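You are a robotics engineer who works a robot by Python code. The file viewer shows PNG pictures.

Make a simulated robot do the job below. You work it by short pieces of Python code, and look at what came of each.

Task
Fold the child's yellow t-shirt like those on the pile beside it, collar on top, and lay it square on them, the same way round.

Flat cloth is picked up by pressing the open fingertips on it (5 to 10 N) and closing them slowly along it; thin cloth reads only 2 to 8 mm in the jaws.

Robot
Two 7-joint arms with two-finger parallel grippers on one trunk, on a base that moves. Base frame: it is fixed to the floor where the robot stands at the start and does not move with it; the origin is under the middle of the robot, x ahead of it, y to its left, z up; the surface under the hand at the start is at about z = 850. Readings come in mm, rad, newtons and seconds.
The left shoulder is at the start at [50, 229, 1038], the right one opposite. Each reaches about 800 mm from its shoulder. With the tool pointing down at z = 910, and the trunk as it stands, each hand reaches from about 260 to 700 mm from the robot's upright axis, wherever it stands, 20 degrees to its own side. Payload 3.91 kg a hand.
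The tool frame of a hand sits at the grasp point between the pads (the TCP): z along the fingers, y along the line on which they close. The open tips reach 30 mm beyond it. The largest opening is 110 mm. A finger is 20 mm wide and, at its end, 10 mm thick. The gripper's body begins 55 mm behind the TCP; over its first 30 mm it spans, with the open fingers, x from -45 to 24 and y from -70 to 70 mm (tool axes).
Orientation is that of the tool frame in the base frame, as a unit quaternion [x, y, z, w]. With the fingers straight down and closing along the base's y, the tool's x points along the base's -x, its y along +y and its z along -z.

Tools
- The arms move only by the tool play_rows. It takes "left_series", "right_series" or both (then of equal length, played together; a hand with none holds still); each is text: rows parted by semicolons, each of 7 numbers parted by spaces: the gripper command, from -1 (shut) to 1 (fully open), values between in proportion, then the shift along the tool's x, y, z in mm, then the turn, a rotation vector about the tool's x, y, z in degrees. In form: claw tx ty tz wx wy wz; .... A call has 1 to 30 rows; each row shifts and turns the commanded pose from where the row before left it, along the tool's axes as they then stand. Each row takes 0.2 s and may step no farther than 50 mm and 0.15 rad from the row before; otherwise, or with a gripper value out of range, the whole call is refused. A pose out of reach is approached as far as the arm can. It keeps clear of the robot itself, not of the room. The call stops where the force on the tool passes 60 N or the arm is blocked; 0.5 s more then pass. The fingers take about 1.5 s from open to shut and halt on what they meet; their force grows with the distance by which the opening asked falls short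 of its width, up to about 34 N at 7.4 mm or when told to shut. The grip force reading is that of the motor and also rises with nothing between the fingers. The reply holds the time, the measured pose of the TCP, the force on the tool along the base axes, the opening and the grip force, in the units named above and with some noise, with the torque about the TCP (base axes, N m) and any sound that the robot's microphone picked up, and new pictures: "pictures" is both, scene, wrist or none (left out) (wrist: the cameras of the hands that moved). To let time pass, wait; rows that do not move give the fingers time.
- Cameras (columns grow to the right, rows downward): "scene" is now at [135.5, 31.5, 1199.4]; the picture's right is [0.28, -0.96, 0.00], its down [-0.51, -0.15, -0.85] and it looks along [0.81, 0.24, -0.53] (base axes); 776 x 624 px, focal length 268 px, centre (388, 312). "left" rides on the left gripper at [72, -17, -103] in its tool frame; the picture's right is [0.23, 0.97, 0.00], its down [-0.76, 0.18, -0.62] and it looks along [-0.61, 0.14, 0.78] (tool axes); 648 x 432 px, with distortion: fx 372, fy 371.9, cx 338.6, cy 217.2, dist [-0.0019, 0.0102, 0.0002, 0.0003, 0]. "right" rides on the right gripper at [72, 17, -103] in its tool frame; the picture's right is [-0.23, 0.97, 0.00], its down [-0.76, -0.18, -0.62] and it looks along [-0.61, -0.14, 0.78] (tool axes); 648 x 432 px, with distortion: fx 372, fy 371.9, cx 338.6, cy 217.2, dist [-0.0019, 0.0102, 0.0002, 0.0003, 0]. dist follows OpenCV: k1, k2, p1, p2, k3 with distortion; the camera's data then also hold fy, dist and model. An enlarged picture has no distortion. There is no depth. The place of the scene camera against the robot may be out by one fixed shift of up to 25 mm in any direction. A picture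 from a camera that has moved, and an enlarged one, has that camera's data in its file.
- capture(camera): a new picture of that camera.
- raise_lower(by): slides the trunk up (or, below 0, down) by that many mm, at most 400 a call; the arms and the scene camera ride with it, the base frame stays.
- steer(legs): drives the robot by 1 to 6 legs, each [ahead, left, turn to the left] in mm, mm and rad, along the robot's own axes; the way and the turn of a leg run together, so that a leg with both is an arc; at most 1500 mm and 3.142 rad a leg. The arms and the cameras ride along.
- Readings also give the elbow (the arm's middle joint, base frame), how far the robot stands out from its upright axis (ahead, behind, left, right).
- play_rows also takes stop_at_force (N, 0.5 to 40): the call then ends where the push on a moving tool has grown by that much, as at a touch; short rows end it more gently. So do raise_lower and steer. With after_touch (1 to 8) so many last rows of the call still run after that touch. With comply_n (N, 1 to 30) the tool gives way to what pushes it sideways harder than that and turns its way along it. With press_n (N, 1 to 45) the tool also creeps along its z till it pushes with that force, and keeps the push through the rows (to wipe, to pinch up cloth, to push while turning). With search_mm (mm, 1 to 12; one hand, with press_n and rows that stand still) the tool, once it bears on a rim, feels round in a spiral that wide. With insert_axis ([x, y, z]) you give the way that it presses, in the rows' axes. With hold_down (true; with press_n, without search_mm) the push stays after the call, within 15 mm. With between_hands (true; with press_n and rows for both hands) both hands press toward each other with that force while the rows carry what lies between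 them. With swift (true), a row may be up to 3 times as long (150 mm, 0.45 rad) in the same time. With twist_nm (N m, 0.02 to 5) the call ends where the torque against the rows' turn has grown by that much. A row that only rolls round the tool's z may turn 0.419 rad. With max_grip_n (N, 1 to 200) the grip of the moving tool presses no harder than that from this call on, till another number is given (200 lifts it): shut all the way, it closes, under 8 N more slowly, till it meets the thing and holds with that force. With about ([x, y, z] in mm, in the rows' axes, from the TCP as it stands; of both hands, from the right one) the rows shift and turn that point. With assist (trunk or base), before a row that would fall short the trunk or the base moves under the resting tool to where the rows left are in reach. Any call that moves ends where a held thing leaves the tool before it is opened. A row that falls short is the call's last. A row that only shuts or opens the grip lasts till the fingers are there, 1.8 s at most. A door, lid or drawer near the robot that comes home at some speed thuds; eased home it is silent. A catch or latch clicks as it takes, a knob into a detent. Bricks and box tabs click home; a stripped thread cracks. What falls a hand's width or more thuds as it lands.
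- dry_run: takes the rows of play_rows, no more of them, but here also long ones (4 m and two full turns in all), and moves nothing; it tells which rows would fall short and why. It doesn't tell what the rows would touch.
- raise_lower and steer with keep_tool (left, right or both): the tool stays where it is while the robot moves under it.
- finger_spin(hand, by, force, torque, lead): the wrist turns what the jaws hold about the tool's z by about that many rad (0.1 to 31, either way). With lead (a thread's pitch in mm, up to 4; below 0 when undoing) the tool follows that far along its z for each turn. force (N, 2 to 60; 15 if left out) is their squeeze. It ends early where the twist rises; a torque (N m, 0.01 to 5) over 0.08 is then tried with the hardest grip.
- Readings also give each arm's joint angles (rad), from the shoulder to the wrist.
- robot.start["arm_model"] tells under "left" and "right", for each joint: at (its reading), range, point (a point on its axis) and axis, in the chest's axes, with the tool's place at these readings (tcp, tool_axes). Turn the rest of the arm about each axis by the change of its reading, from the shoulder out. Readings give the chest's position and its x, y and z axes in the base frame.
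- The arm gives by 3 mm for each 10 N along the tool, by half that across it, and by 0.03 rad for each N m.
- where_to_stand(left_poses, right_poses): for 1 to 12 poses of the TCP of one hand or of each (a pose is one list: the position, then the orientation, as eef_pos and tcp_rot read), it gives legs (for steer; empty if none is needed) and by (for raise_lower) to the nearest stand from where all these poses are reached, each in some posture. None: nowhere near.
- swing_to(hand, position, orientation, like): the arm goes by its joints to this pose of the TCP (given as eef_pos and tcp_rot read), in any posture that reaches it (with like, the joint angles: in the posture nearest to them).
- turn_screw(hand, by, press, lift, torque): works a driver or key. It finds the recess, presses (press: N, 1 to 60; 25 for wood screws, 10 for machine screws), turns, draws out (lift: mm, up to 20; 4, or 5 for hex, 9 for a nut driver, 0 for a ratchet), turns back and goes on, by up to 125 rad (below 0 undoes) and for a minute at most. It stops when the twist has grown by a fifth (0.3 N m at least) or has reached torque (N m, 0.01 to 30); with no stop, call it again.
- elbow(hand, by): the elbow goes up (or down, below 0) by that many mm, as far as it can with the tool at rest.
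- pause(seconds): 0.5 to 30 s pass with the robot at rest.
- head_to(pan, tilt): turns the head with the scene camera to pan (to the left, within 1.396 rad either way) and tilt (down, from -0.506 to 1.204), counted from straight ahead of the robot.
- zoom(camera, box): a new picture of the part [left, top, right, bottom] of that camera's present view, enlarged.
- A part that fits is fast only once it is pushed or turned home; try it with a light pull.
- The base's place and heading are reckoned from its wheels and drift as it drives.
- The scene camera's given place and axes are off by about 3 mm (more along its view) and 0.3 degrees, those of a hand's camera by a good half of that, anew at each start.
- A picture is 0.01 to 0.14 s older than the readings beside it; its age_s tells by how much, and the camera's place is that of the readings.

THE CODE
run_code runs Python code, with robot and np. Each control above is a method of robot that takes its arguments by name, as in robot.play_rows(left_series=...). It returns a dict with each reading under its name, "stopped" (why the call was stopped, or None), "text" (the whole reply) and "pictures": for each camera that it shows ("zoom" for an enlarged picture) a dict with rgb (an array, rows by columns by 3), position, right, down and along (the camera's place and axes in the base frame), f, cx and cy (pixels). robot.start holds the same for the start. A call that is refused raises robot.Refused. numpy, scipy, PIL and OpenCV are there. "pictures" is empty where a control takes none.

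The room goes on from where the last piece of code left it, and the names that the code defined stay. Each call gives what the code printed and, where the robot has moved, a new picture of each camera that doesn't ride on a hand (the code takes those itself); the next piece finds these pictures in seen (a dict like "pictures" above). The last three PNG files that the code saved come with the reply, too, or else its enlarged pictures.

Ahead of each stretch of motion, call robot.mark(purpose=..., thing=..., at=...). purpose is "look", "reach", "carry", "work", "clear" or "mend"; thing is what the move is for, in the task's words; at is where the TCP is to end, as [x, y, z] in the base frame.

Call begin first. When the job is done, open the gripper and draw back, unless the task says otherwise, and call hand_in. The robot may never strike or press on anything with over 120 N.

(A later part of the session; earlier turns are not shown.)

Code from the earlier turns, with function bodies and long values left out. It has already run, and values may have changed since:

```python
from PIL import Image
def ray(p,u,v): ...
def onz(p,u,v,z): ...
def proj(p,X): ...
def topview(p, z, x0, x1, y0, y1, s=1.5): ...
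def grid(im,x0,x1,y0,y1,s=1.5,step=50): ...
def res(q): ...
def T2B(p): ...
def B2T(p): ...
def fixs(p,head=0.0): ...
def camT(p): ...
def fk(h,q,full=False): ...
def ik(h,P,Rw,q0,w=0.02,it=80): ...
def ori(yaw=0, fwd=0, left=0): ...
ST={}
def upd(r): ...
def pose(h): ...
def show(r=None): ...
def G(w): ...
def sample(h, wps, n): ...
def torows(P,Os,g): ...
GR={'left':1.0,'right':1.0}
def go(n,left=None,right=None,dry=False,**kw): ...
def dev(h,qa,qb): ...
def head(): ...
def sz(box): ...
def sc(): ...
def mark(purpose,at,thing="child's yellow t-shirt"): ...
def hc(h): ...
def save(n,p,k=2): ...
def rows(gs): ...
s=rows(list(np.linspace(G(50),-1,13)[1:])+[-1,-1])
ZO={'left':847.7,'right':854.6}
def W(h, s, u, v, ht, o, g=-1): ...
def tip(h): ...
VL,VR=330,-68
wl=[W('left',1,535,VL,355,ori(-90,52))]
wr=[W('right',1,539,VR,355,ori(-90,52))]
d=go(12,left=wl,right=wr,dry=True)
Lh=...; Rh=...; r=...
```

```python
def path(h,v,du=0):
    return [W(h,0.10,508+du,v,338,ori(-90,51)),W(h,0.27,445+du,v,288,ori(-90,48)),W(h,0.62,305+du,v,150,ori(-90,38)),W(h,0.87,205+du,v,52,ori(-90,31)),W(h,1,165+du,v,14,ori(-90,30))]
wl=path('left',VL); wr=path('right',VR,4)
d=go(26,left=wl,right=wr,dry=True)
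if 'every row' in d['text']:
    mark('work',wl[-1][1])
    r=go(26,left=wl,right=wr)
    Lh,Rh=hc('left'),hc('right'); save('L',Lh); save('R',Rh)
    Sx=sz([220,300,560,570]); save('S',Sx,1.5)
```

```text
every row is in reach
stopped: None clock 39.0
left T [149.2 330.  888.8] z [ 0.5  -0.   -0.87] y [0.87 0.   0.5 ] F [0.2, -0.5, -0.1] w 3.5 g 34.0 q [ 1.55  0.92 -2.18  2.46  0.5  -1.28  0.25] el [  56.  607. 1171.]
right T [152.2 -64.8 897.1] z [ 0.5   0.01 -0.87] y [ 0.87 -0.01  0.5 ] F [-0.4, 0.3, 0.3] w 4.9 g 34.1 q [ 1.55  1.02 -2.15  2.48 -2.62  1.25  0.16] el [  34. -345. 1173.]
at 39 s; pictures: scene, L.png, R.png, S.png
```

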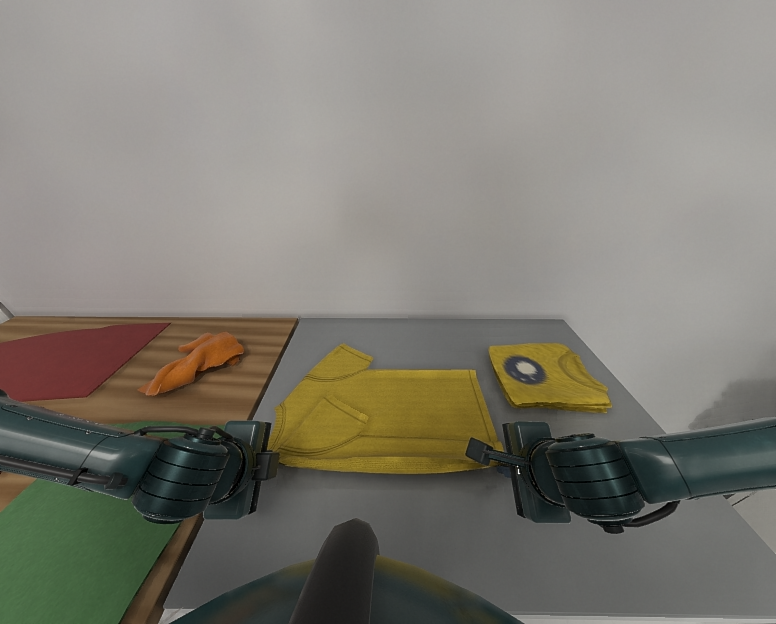

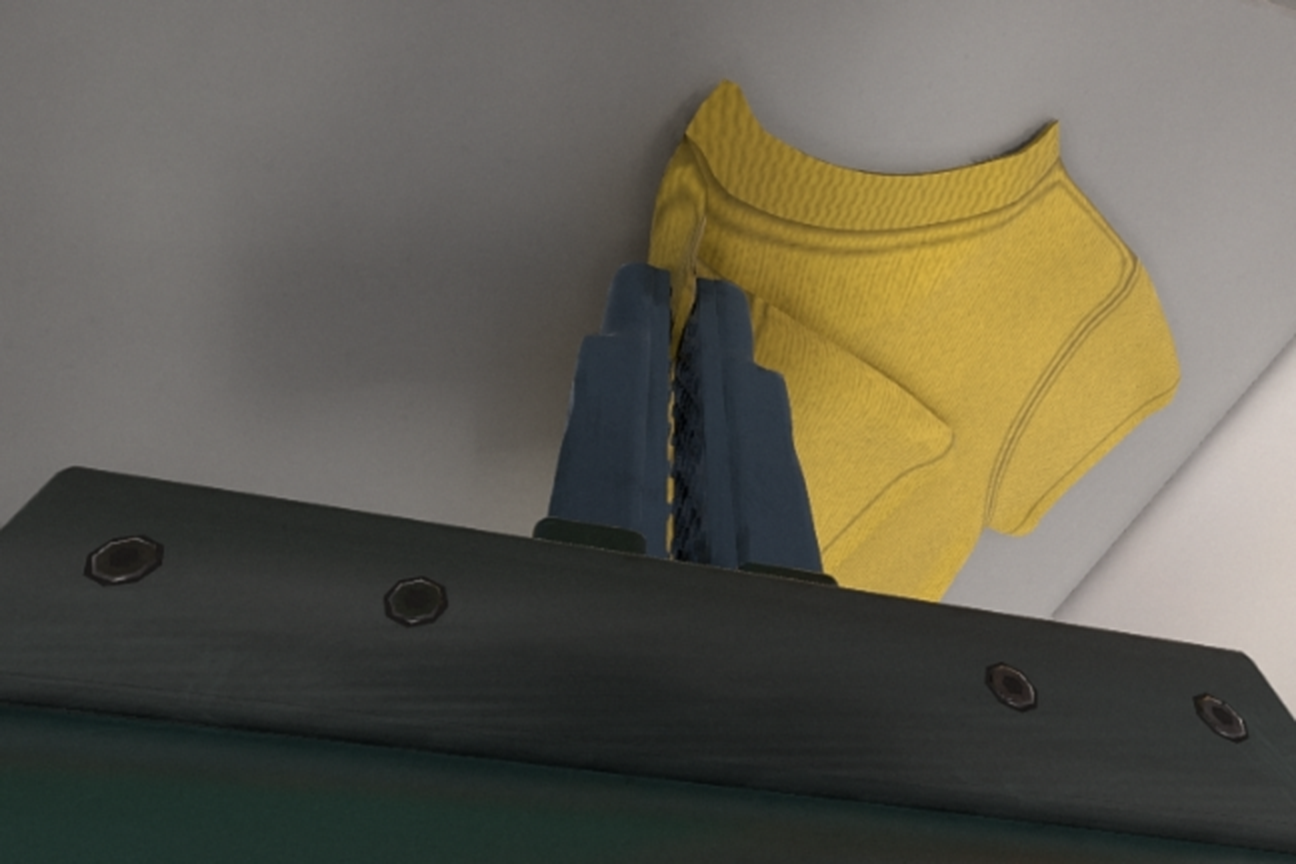

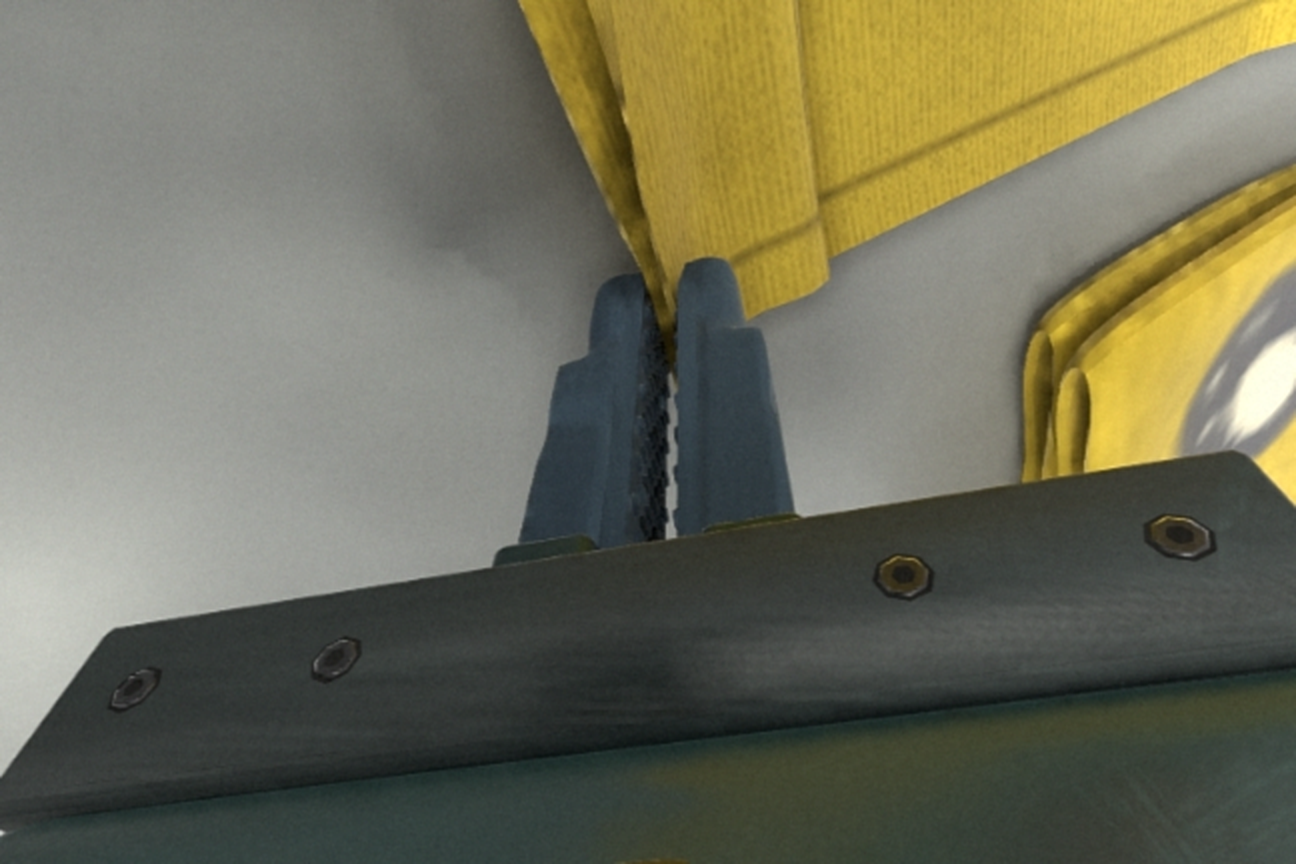

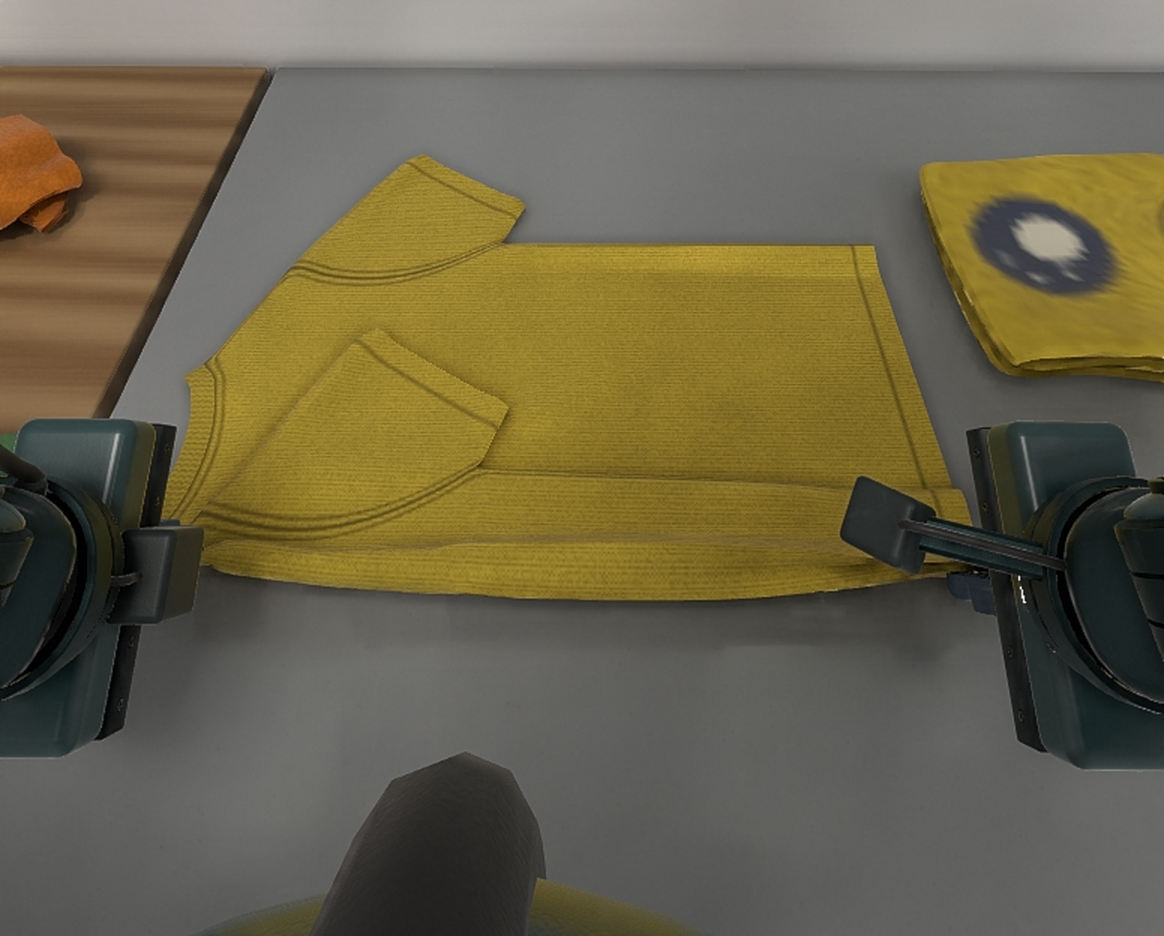

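```python
def rel(h):
    u,v,ht=tip(h)
    return [W(h,0.4,u,v,ht+4,ori(-90,29),G(26)),W(h,0.65,u-4,v,ht+32,ori(-90,22),G(32)),W(h,1,u+45,v,ht+120,ori(-90,8),G(40))]
wl=rel('left'); wr=rel('right')
d=go(12,left=wl,right=wr,dry=True)
if 'every row' in d['text']:
    mark('clear',wl[-1][1])
    r=go(12,left=wl,right=wr)
    Lh,Rh=hc('left'),hc('right'); save('R',Rh)
    Sx=sz([220,300,560,570]); save('S',Sx,1.5)
    bx=(100,560,-130,420)
    Image.fromarray(grid(topview(Sx,855,*bx,s=2.2),*bx,s=2.2,step=25)).save('top.png')
```

```text
every row is in reach
stopped: None clock 42.1
left T [ 205.   329.1 1012.9] z [ 0.14  0.01 -0.99] y [ 0.99 -0.    0.14] F [0.2, 0.2, -0.1] w 40.9 g 0.1 q [ 1.92  0.89 -1.92  2.16  1.57 -1.35 -0.33] el [  56.  598. 1253.]
right T [ 208.   -64.6 1020.3] z [ 0.14 -0.01 -0.99] y [0.99 0.   0.14] F [-0.2, -0.1, 0.0] w 40.9 g 0.1 q [ 1.91  0.95 -1.89  2.15 -1.56  1.38 -0.38] el [  46. -329. 1247.]
at 42 s; pictures: scene, R.png, S.png, top.png
```

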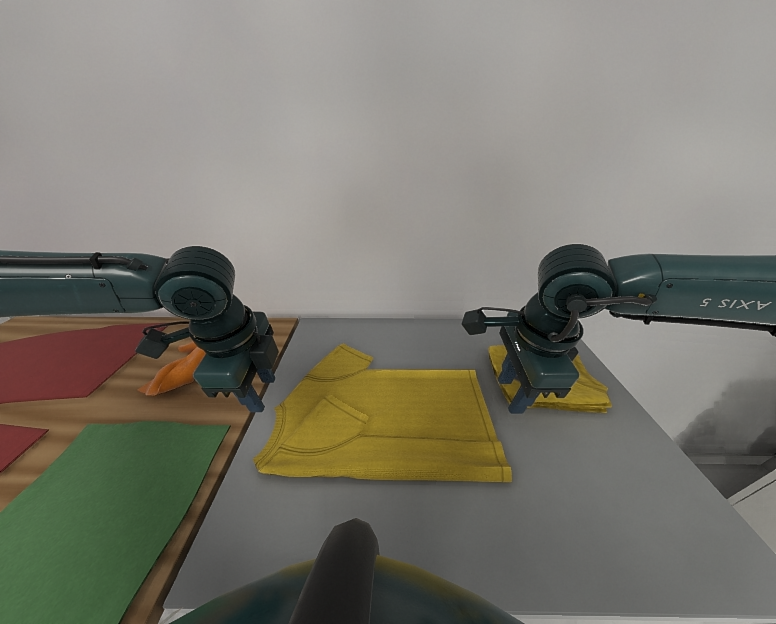

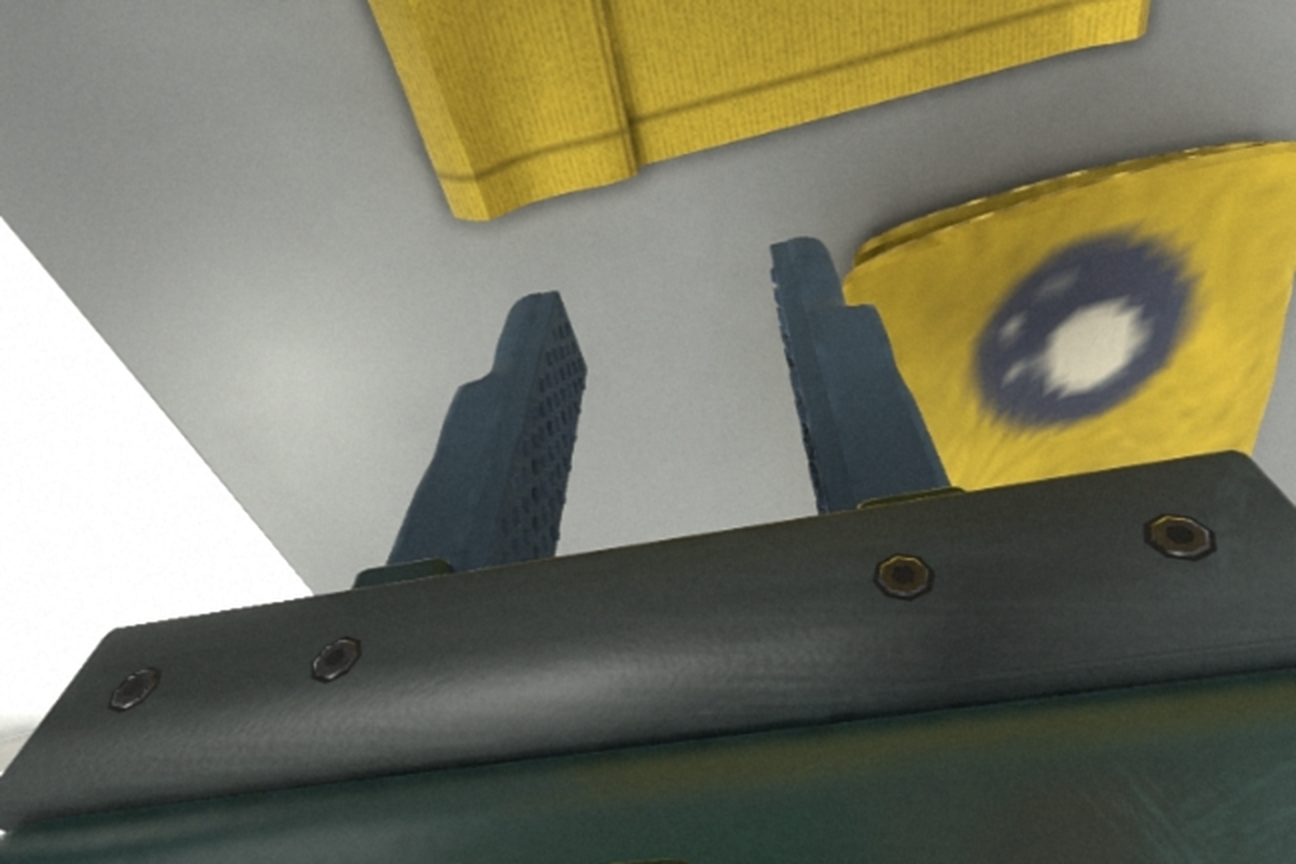

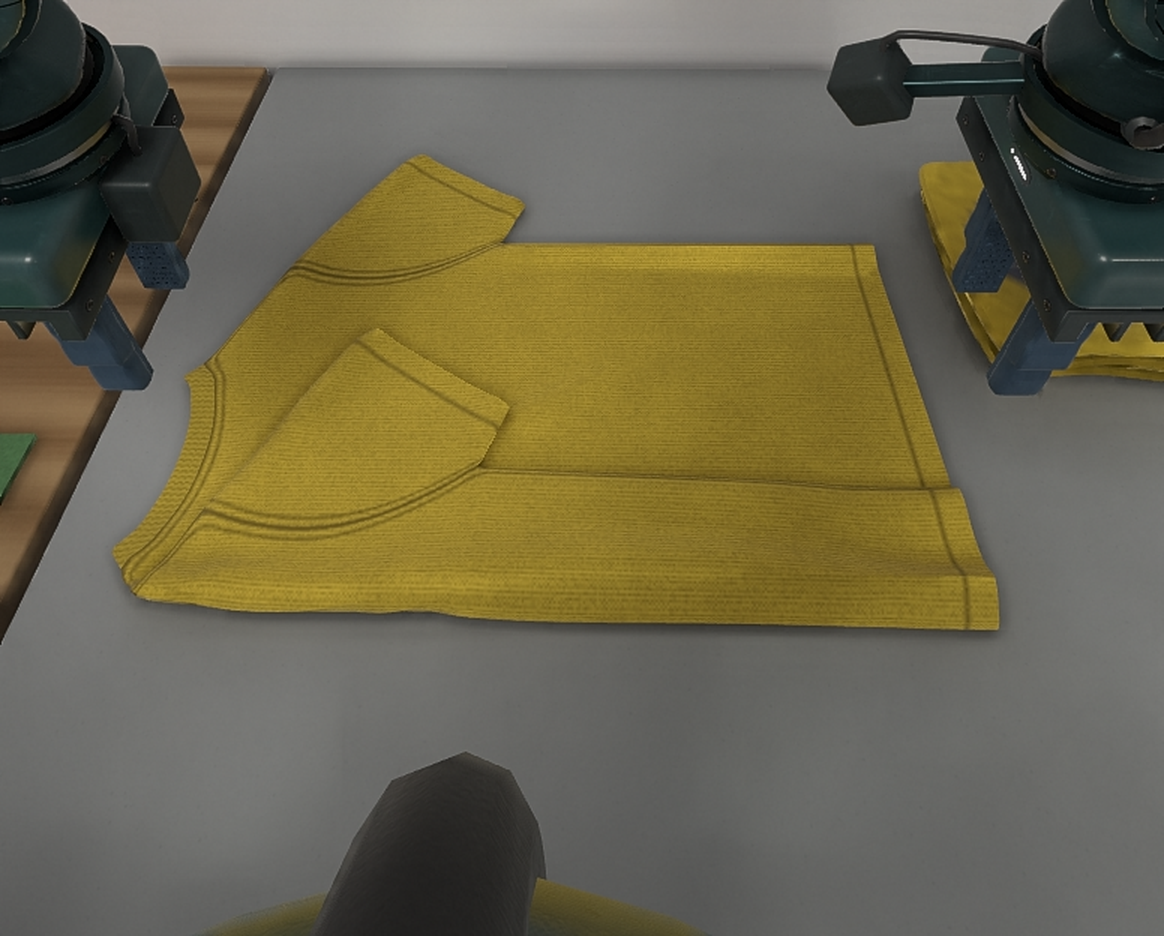

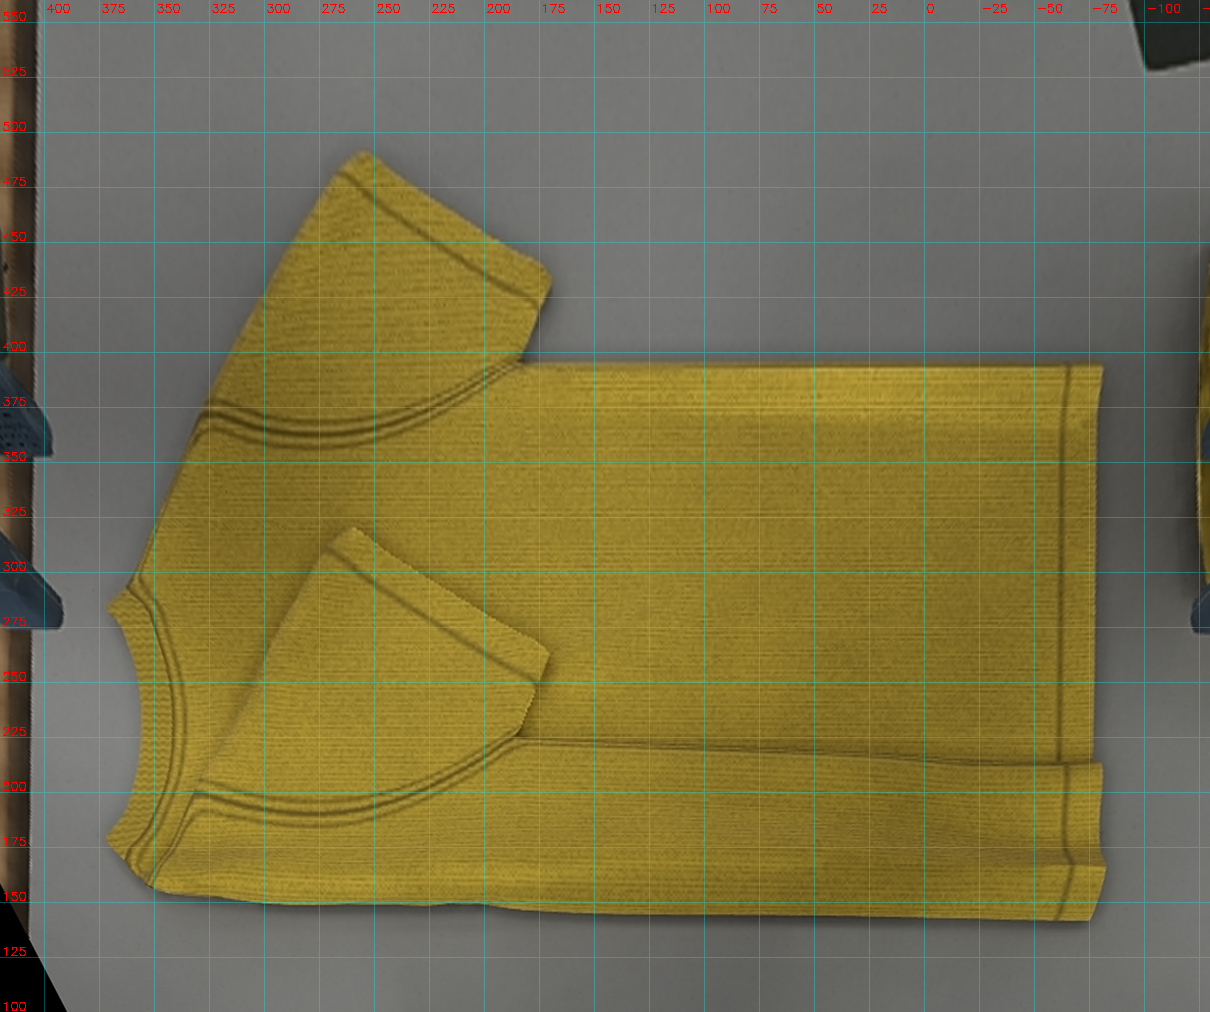

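```python
def dry(seq,shift=(0,0)):
    a={}
    for h,l in seq.items():
        p0,o0=pose(h); P=[p0]+[w[1]-np.array([shift[0],shift[1],0]) for w in l]; Os=[o0]+[w[2] for w in l]; g=[GR[h]]+[w[3] for w in l]
        a[h+'_series']=torows(np.array(P),Os,g)
    print(robot.dry_run(**a)['text'])
def iks(h,l,base,q=None):
    q=np.array(ST[h+'_joint angles']) if q is None else q
    for w in l:
        q,e,a,el=ik(h,w[1]-np.array([base[0],base[1],1187]),w[2],q,it=40); print('  ',h,w[1].round(),q.round(2),round(e,1),round(a,2),(el+[base[0],base[1],1187]).round())
    return q
g4=G(40)
l2=[W('left',0,465,250,0,ori(-90),g4),W('left',0,340,250,110,ori(-90,20)),W('left',0,200,250,20,ori(-90,30)),W('left',0,200,280,90,ori(-110,10))]
r2=[W('right',0,388,-66,0,ori(-90),g4),W('right',0,340,-66,40,ori(-90,20)),W('right',0,300,-66,14,ori(-90,35)),W('right',0,280,-50,90,ori(-70,10))]
l3=[W('left',0,308,340,60,ori(-180)),W('left',0,308,345,0,ori(-180)),W('left',0,308,230,140,ori(-180,0,15))]
r3=[W('right',0,170,340,60,ori(0,10)),W('right',0,165,345,0,ori(0,10)),W('right',0,165,230,140,ori(0,10,15))]
for sh in ((0,0),(40,0),(40,40),(40,70)):
    print(sh); dry({'left':l2+l3,'right':r2+r3},sh)
iks('left',l2+l3,(-152,180)); iks('right',r2+r3,(-152,180))
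```

```text
(0, 0)
left hand would fall short: row 1 (row 1: the arm is stretched; short by 19.0 mm and 0.0 rad; another posture of the arm reaches the last pose; with assist the robot looks for a place from which the rows are in reach)
(40, 0)
every row is in reach
(40, 40)
every row is in reach
(40, 70)
every row is in reach
   left [465. 250. 878.] [ 1.39 -0.02 -1.67  0.5   1.56 -1.37 -1.04] 0.0 0.0 [ 202.  382. 1129.]
   left [330. 250. 986.] [ 1.62  0.49 -1.71  1.84  1.24 -1.39 -0.16] 0.0 0.0 [ 181.  537. 1200.]
   left [185. 250. 894.] [ 1.38  0.46 -1.94  2.32  0.65 -1.57  0.42] 0.0 0.0 [ 178.  529. 1126.]
   left [195. 280. 967.] [ 1.64  0.64 -1.76  2.26  1.34 -1.43 -0.27] 0.0 0.0 [ 159.  577. 1201.]
   left [308. 340. 938.] [ 1.56  0.69 -1.74  1.76  1.53 -1.4  -2.07] 0.0 0.0 [ 150.  590. 1180.]
   left [308. 345. 878.] [ 1.39  0.68 -1.71  1.7   1.4  -1.34 -2.09] 0.0 0.0 [ 147.  588. 1140.]
   left [ 308.  222. 1017.] [ 1.75  0.2  -1.76  1.5   1.68 -1.68 -1.87] 0.0 0.0 [ 201.  451. 1239.]
   right [388. -66. 885.] [ 1.48  0.68 -1.8   1.34 -1.57  1.28 -0.9 ] 0.0 0.0 [ 150. -229. 1160.]
   right [330. -66. 923.] [ 1.48  0.99 -1.74  1.94 -2.02  1.18 -0.5 ] 0.0 0.0 [  84. -297. 1166.]
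   right [283. -66. 893.] [ 1.2   1.13 -1.67  2.21 -2.59  1.12 -0.21] 0.0 0.0 [  37. -321. 1130.]
   right [275. -50. 974.] [ 1.53  1.02 -1.61  2.08 -1.78  1.43 -0.84] 0.0 0.0 [  78. -302. 1179.]
   right [165. 340. 944.] [ 1.57 -0.26 -1.75  1.58 -1.74  1.44 -1.27] 0.0 0.0 [ 192.   50. 1184.]
   right [160. 345. 884.] [ 1.43 -0.29 -1.83  1.52 -1.87  1.4  -1.27] 0.0 0.0 [ 186.   58. 1140.]
   right [ 160.  222. 1023.] [ 1.7   0.29 -1.61  2.17 -1.73  1.31 -1.2 ] 0.0 0.0 [ 199. -117. 1224.]
at 42 s; pictures: scene
```

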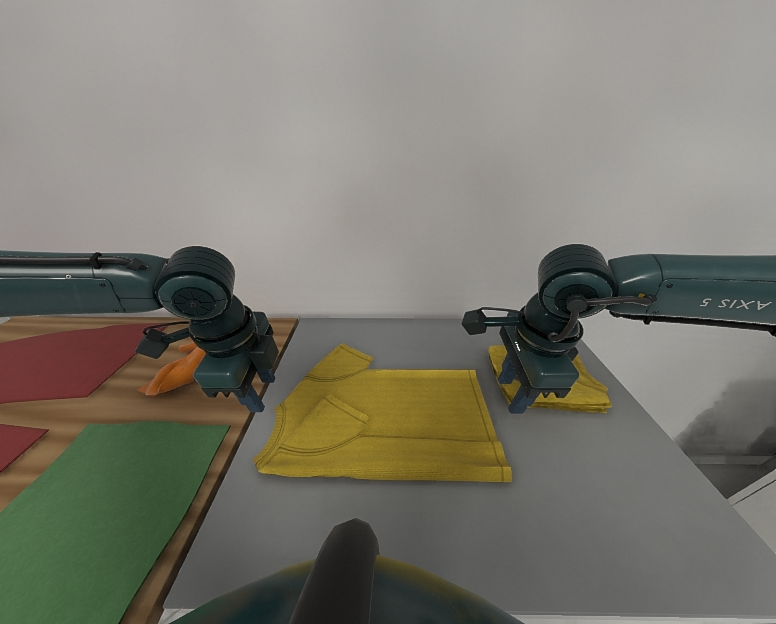

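```python
mark('reach',(462,250,898))
r=robot.steer(legs=[[45,10,0]]); show(r); print(B2T(ST['chest position']),ST['robot x, y, heading'])
o=ori(-90)
wl=[W('left',0.65,435,258,75,o,G(40)),W('left',1,460,250,20,o,G(40))]
wr=[W('right',0.65,360,-66,75,o,G(33)),W('right',1,376,-68,20,o,G(33))]
d=go(12,left=wl,right=wr,dry=True)
if 'every row' in d['text']:
    r=go(12,left=wl,right=wr)
    Lh,Rh=hc('left'),hc('right'); save('L',Lh); save('R',Rh)
    bl=(340,560,140,360); br=(240,460,-170,50)
    Image.fromarray(np.hstack([grid(topview(Lh,851.5,*bl,s=3),*bl,s=3,step=25),grid(topview(Rh,858,*br,s=3),*br,s=3,step=25)])).save('top.png')
```

```text
stopped: None clock 43.5
left T [ 248.5  339.6 1012.6] z [ 0.14  0.01 -0.99] y [ 0.99 -0.    0.14] F [0.0, 0.1, 0.3] w 40.9 g 0.0 q [ 1.92  0.89 -1.92  2.16  1.57 -1.34 -0.33] el [ 100.  609. 1253.]
right T [ 251.7  -54.7 1020.1] z [ 0.14 -0.   -0.99] y [0.99 0.   0.14] F [-0.1, 0.1, 0.2] w 40.9 g 0.0 q [ 1.91  0.95 -1.89  2.15 -1.56  1.38 -0.38] el [  90. -320. 1247.]
[-148.64403924  149.5017127  1187.5       ] [333.2, 133.1, 0.122]
every row is in reach
stopped: None clock 46.3
left T [460.9 250.2 897.6] z [ 0. -0. -1.] y [1. 0. 0.] F [0.0, 0.1, 0.0] w 40.9 g 0.1 q [ 1.49  0.13 -1.84  0.75  1.72 -1.32 -0.96] el [ 210.  401. 1158.]
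right T [376.  -67.9 904. ] z [ 0. -0. -1.] y [1. 0. 0.] F [-0.1, 0.3, 0.1] w 31.9 g 0.2 q [ 1.61  0.66 -1.94  1.45 -1.5   1.24 -0.79] el [ 160. -253. 1191.]
at 46 s; pictures: scene, L.png, R.png, top.png
```

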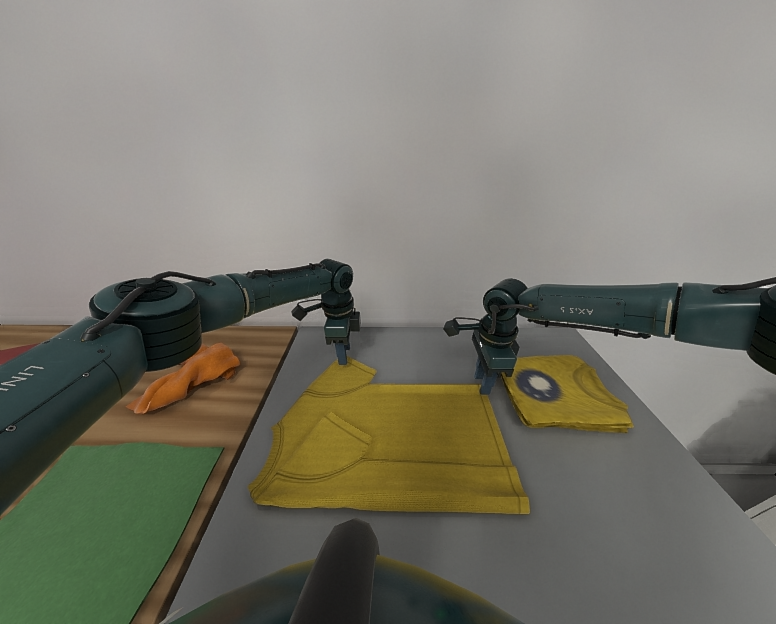

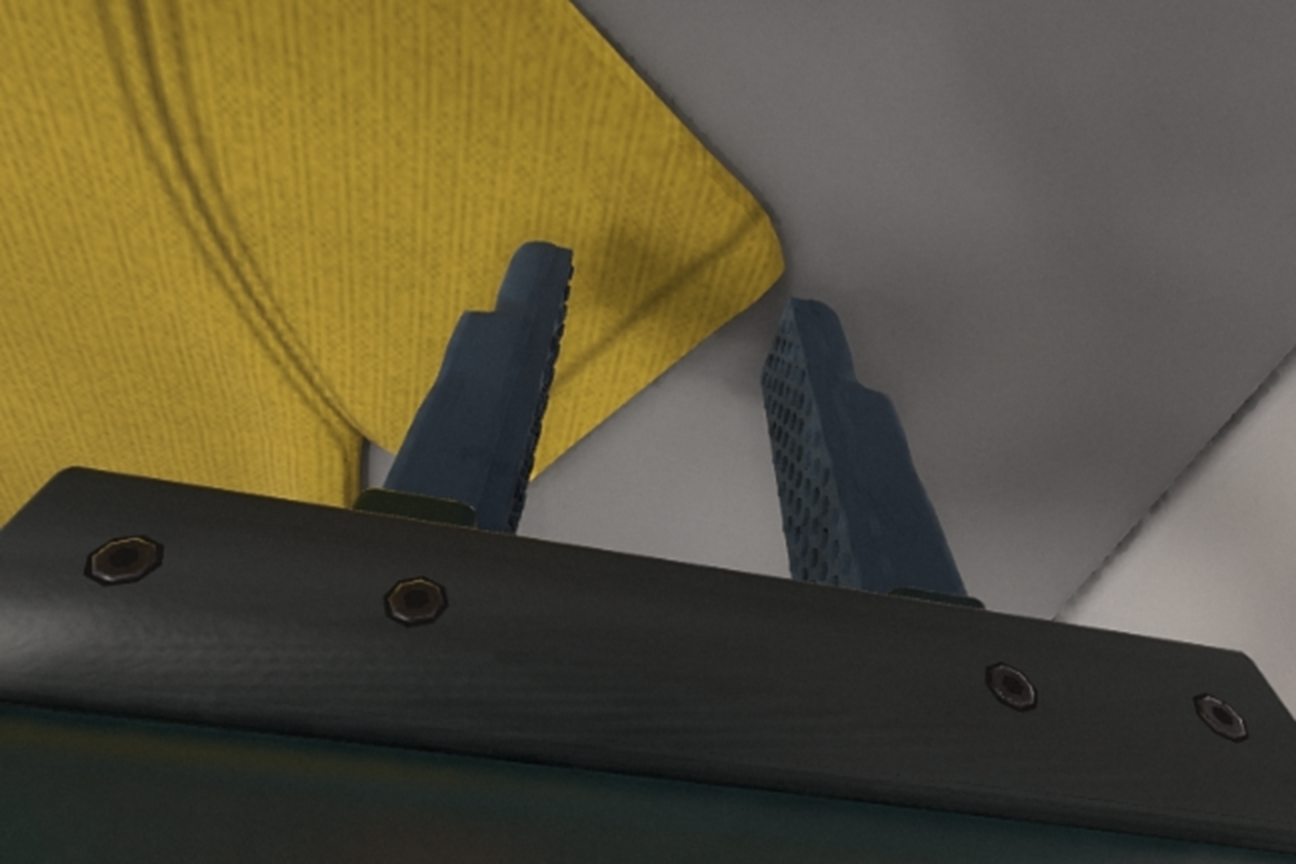

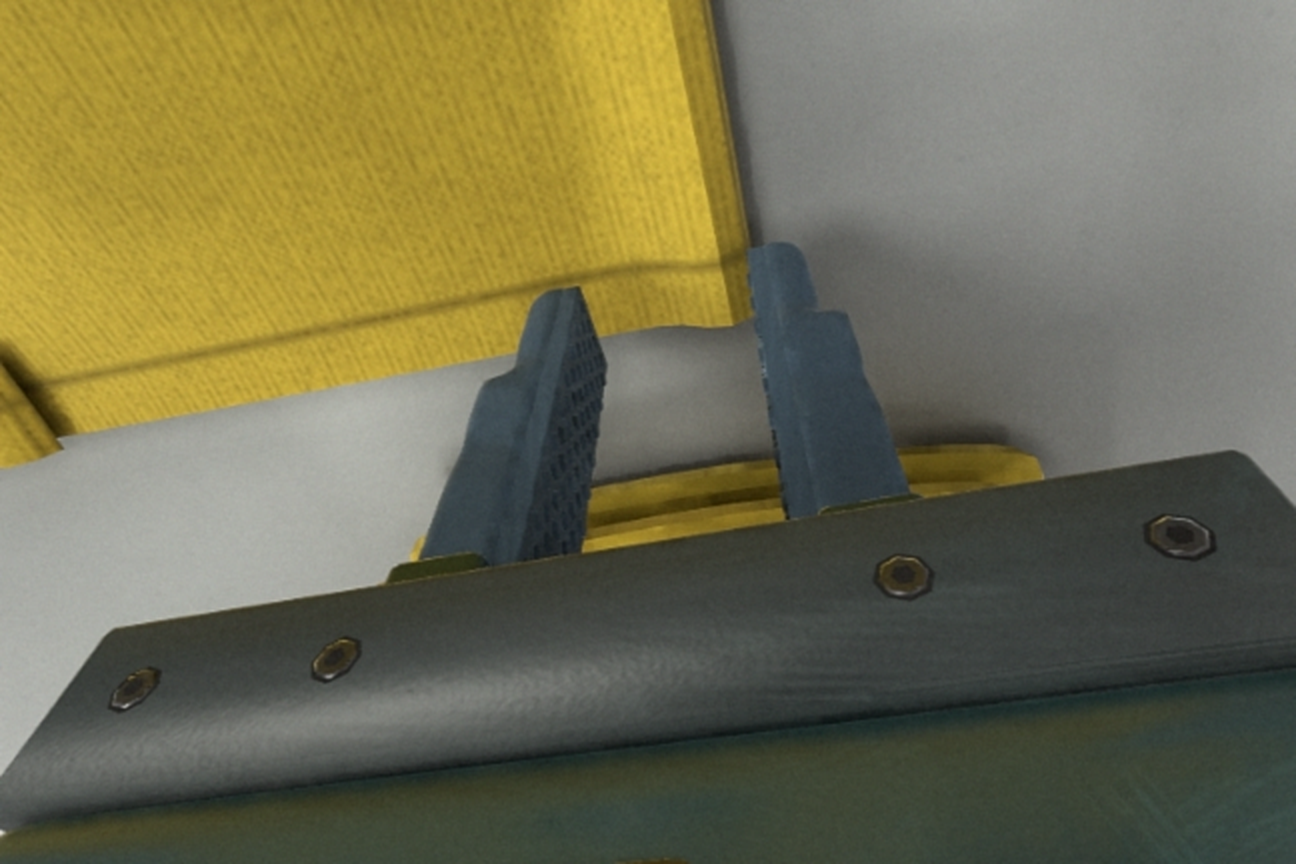

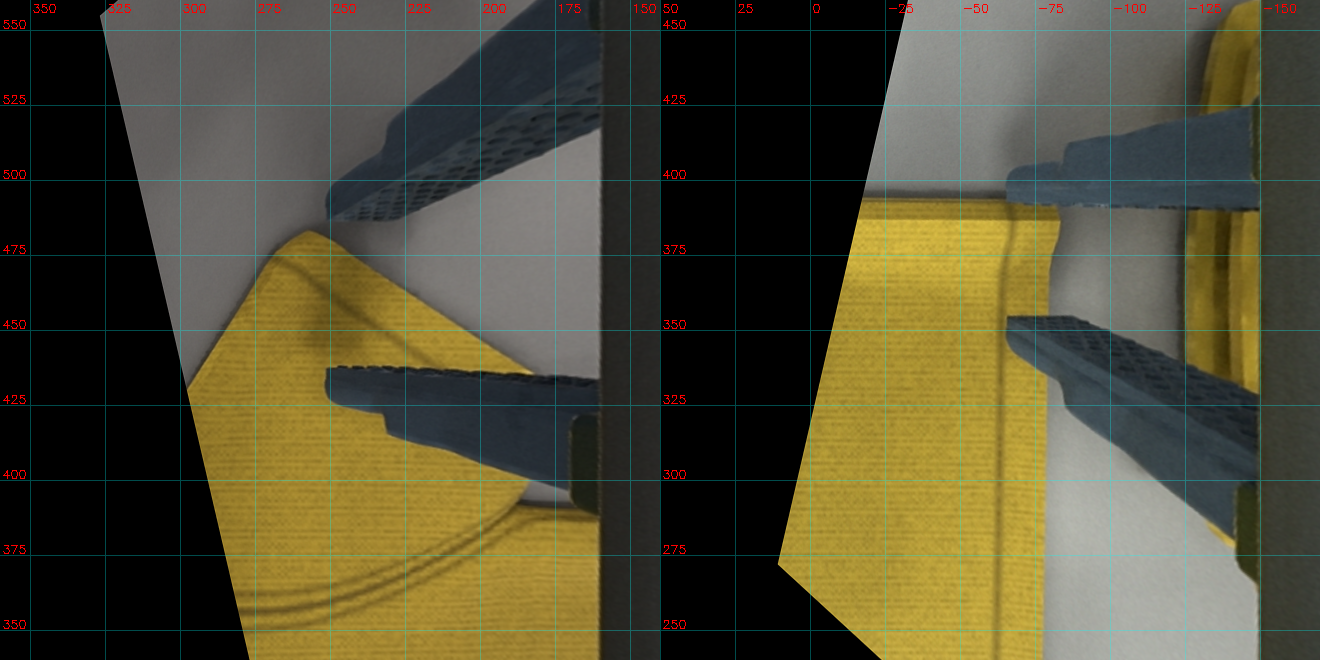

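```python
mark('reach',(454,256,878))
r=go(3,left=[W('left',1,454,256,4,o,G(40))],right=[W('right',1,373,-66,5,o,G(33))])
r=robot.play_rows(left_series=rows([G(40)]*5),right_series=rows([G(33)]*5),press_n=7); show(r)
if min(ST['left_force'][2],ST['right_force'][2])>4:
    mark('work',(454,256,878))
    r=robot.play_rows(left_series=rows(list(np.linspace(G(40),-1,10)[1:])+[-1,-1]),right_series=rows(list(np.linspace(G(33),-1,10)[1:])+[-1,-1]),press_n=7); show(r); GR.update(left=-1,right=-1)
Lh,Rh=hc('left'),hc('right'); save('L',Lh); save('R',Rh)
Sx=sz([220,310,580,560])
Image.fromarray(grid(topview(Sx,855,*bx,s=2.2),*bx,s=2.2,step=25)).save('top.png')
```

```text
stopped: None clock 47.5
left T [453.6 256.1 882.2] z [-0.01  0.   -1.  ] y [ 1.    0.   -0.01] F [0.4, 0.5, 0.4] w 40.9 g 0.0 q [ 1.48  0.15 -1.88  0.79  1.75 -1.28 -0.95] el [ 209.  408. 1155.]
right T [373.4 -66.2 889.6] z [ 0. -0. -1.] y [1. 0. 0.] F [0.0, 0.2, -0.1] w 31.9 g 0.1 q [ 1.58  0.65 -1.94  1.45 -1.52  1.21 -0.78] el [ 161. -251. 1184.]
stopped: None clock 48.6
left T [453.9 255.2 877.3] z [ 0. -0. -1.] y [1. 0. 0.] F [-0.2, 0.6, 7.9] w 40.0 g 0.1 q [ 1.47  0.15 -1.88  0.78  1.74 -1.27 -0.96] el [ 209.  406. 1151.]
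right T [373.2 -65.7 883.7] z [ 0. -0. -1.] y [1. 0. 0.] F [0.2, -0.7, 7.1] w 31.9 g 0.1 q [ 1.57  0.64 -1.94  1.44 -1.52  1.2  -0.78] el [ 162. -250. 1181.]
stopped: None clock 53.2
left T [453.8 255.4 877.4] z [-0.   -0.01 -1.  ] y [ 1.  0. -0.] F [1.2, 0.5, 6.8] w 2.9 g 34.1 q [ 1.47  0.15 -1.88  0.78  1.74 -1.27 -0.96] el [ 208.  407. 1151.]
right T [373.7 -65.4 883.9] z [ 0.  0. -1.] y [1. 0. 0.] F [-0.4, -0.3, 7.3] w 2.0 g 34.2 q [ 1.57  0.64 -1.94  1.44 -1.52  1.2  -0.79] el [ 162. -249. 1180.]
at 53 s; pictures: scene, L.png, R.png, top.png
```

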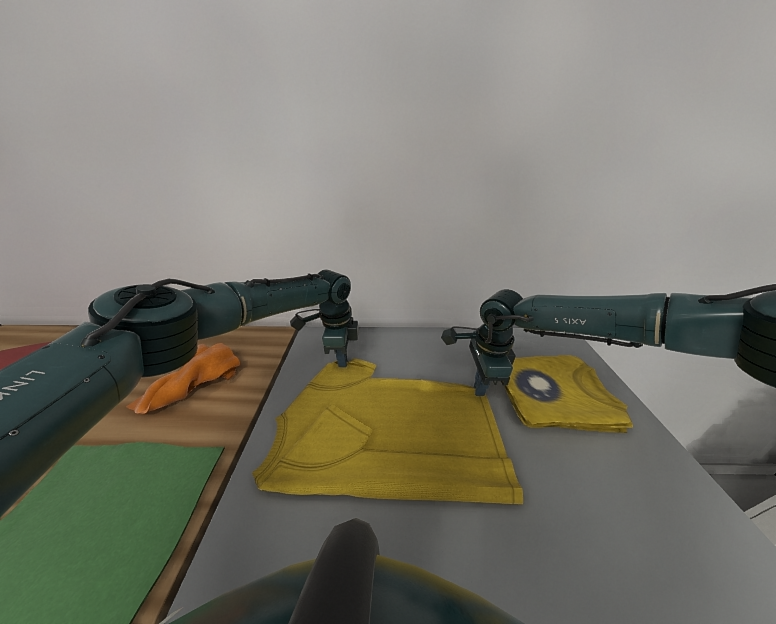

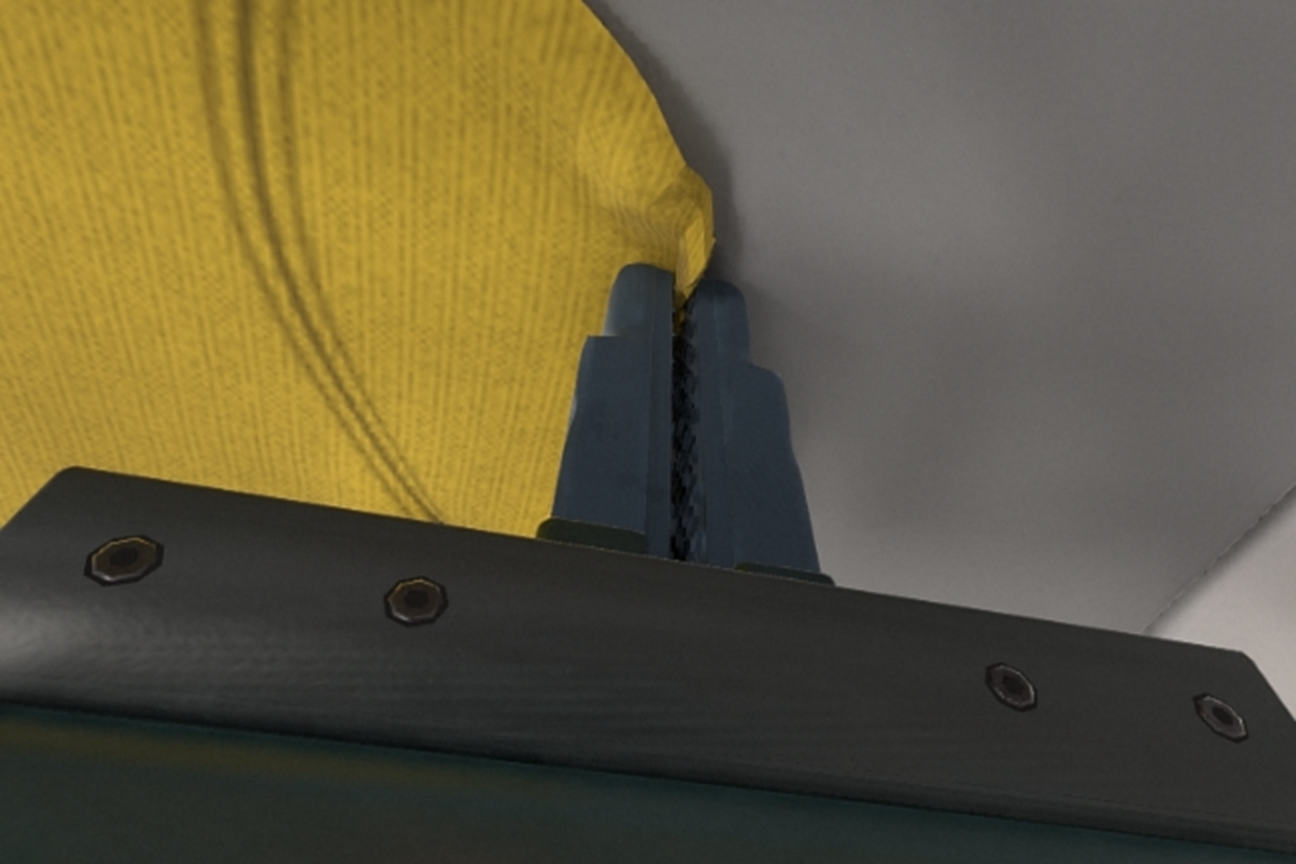

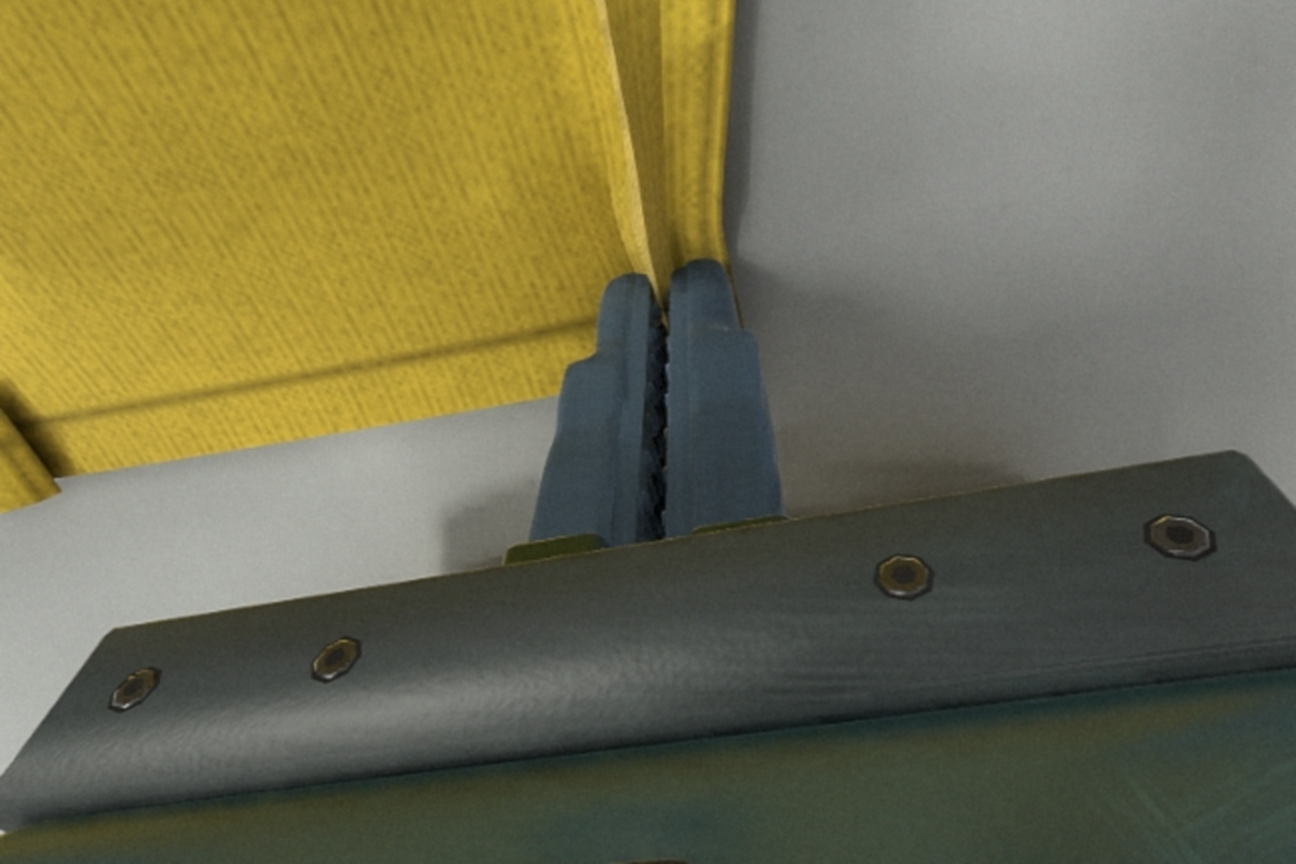

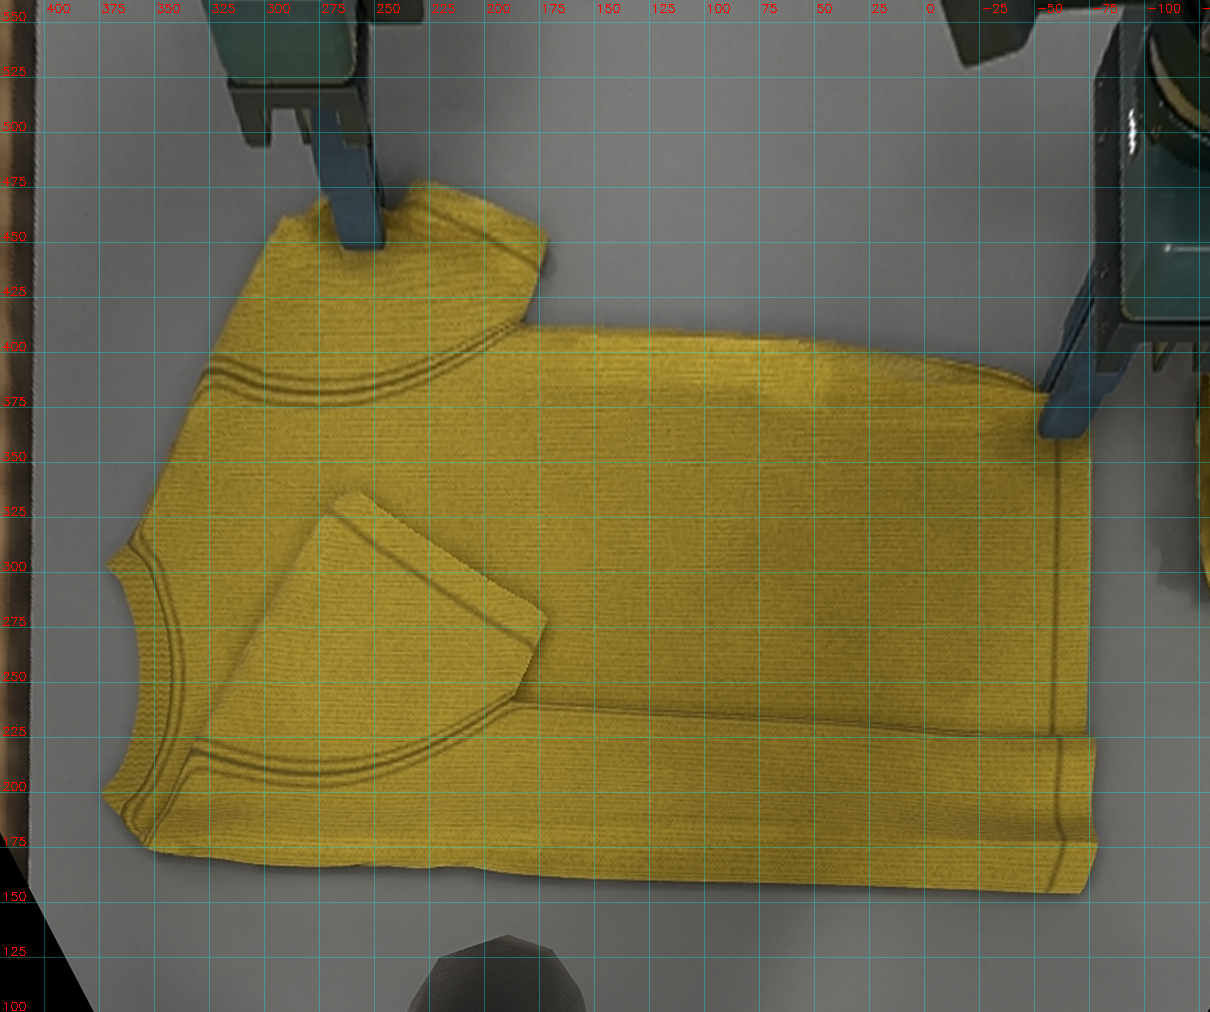

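```python
def arc(h,v,u0,u1,H,hend,tilt,n=6):
    out=[]
    for k in range(1,n+1):
        f=k/n; ph=np.pi*f
        out.append(W(h,f,(u0+u1)/2+(u0-u1)/2*np.cos(ph),v,H*np.sin(ph)+hend*f,ori(-90,tilt*f)))
    return out
wl=arc('left',255.5,454,245,98,20,35,8); wr=arc('right',-65.5,373.5,307,30,19,35,8)
d=go(20,left=wl,right=wr,dry=True)
if 'every row' in d['text']:
    mark('work',wl[-1][1])
    r=go(20,left=wl,right=wr)
    Lh,Rh=hc('left'),hc('right'); save('L',Lh); save('R',Rh)
    Sx=sz([220,310,580,560]); save('S',Sx,1.5)
```

```text
every row is in reach
stopped: None clock 57.7
left T [227.2 255.8 888.3] z [ 0.57 -0.   -0.82] y [ 0.82 -0.    0.57] F [0.2, -0.1, 0.3] w 2.6 g 34.7 q [ 1.59  0.5  -2.2   2.28  0.56 -1.35  0.51] el [ 181.  514. 1186.]
right T [290.  -65.4 895. ] z [ 0.57 -0.   -0.82] y [0.82 0.   0.57] F [-0.2, 0.2, 0.3] w 2.0 g 33.9 q [ 1.54  0.96 -2.08  2.2  -2.59  1.09  0.04] el [  94. -324. 1177.]
at 61 s; pictures: scene, L.png, R.png, S.png
```

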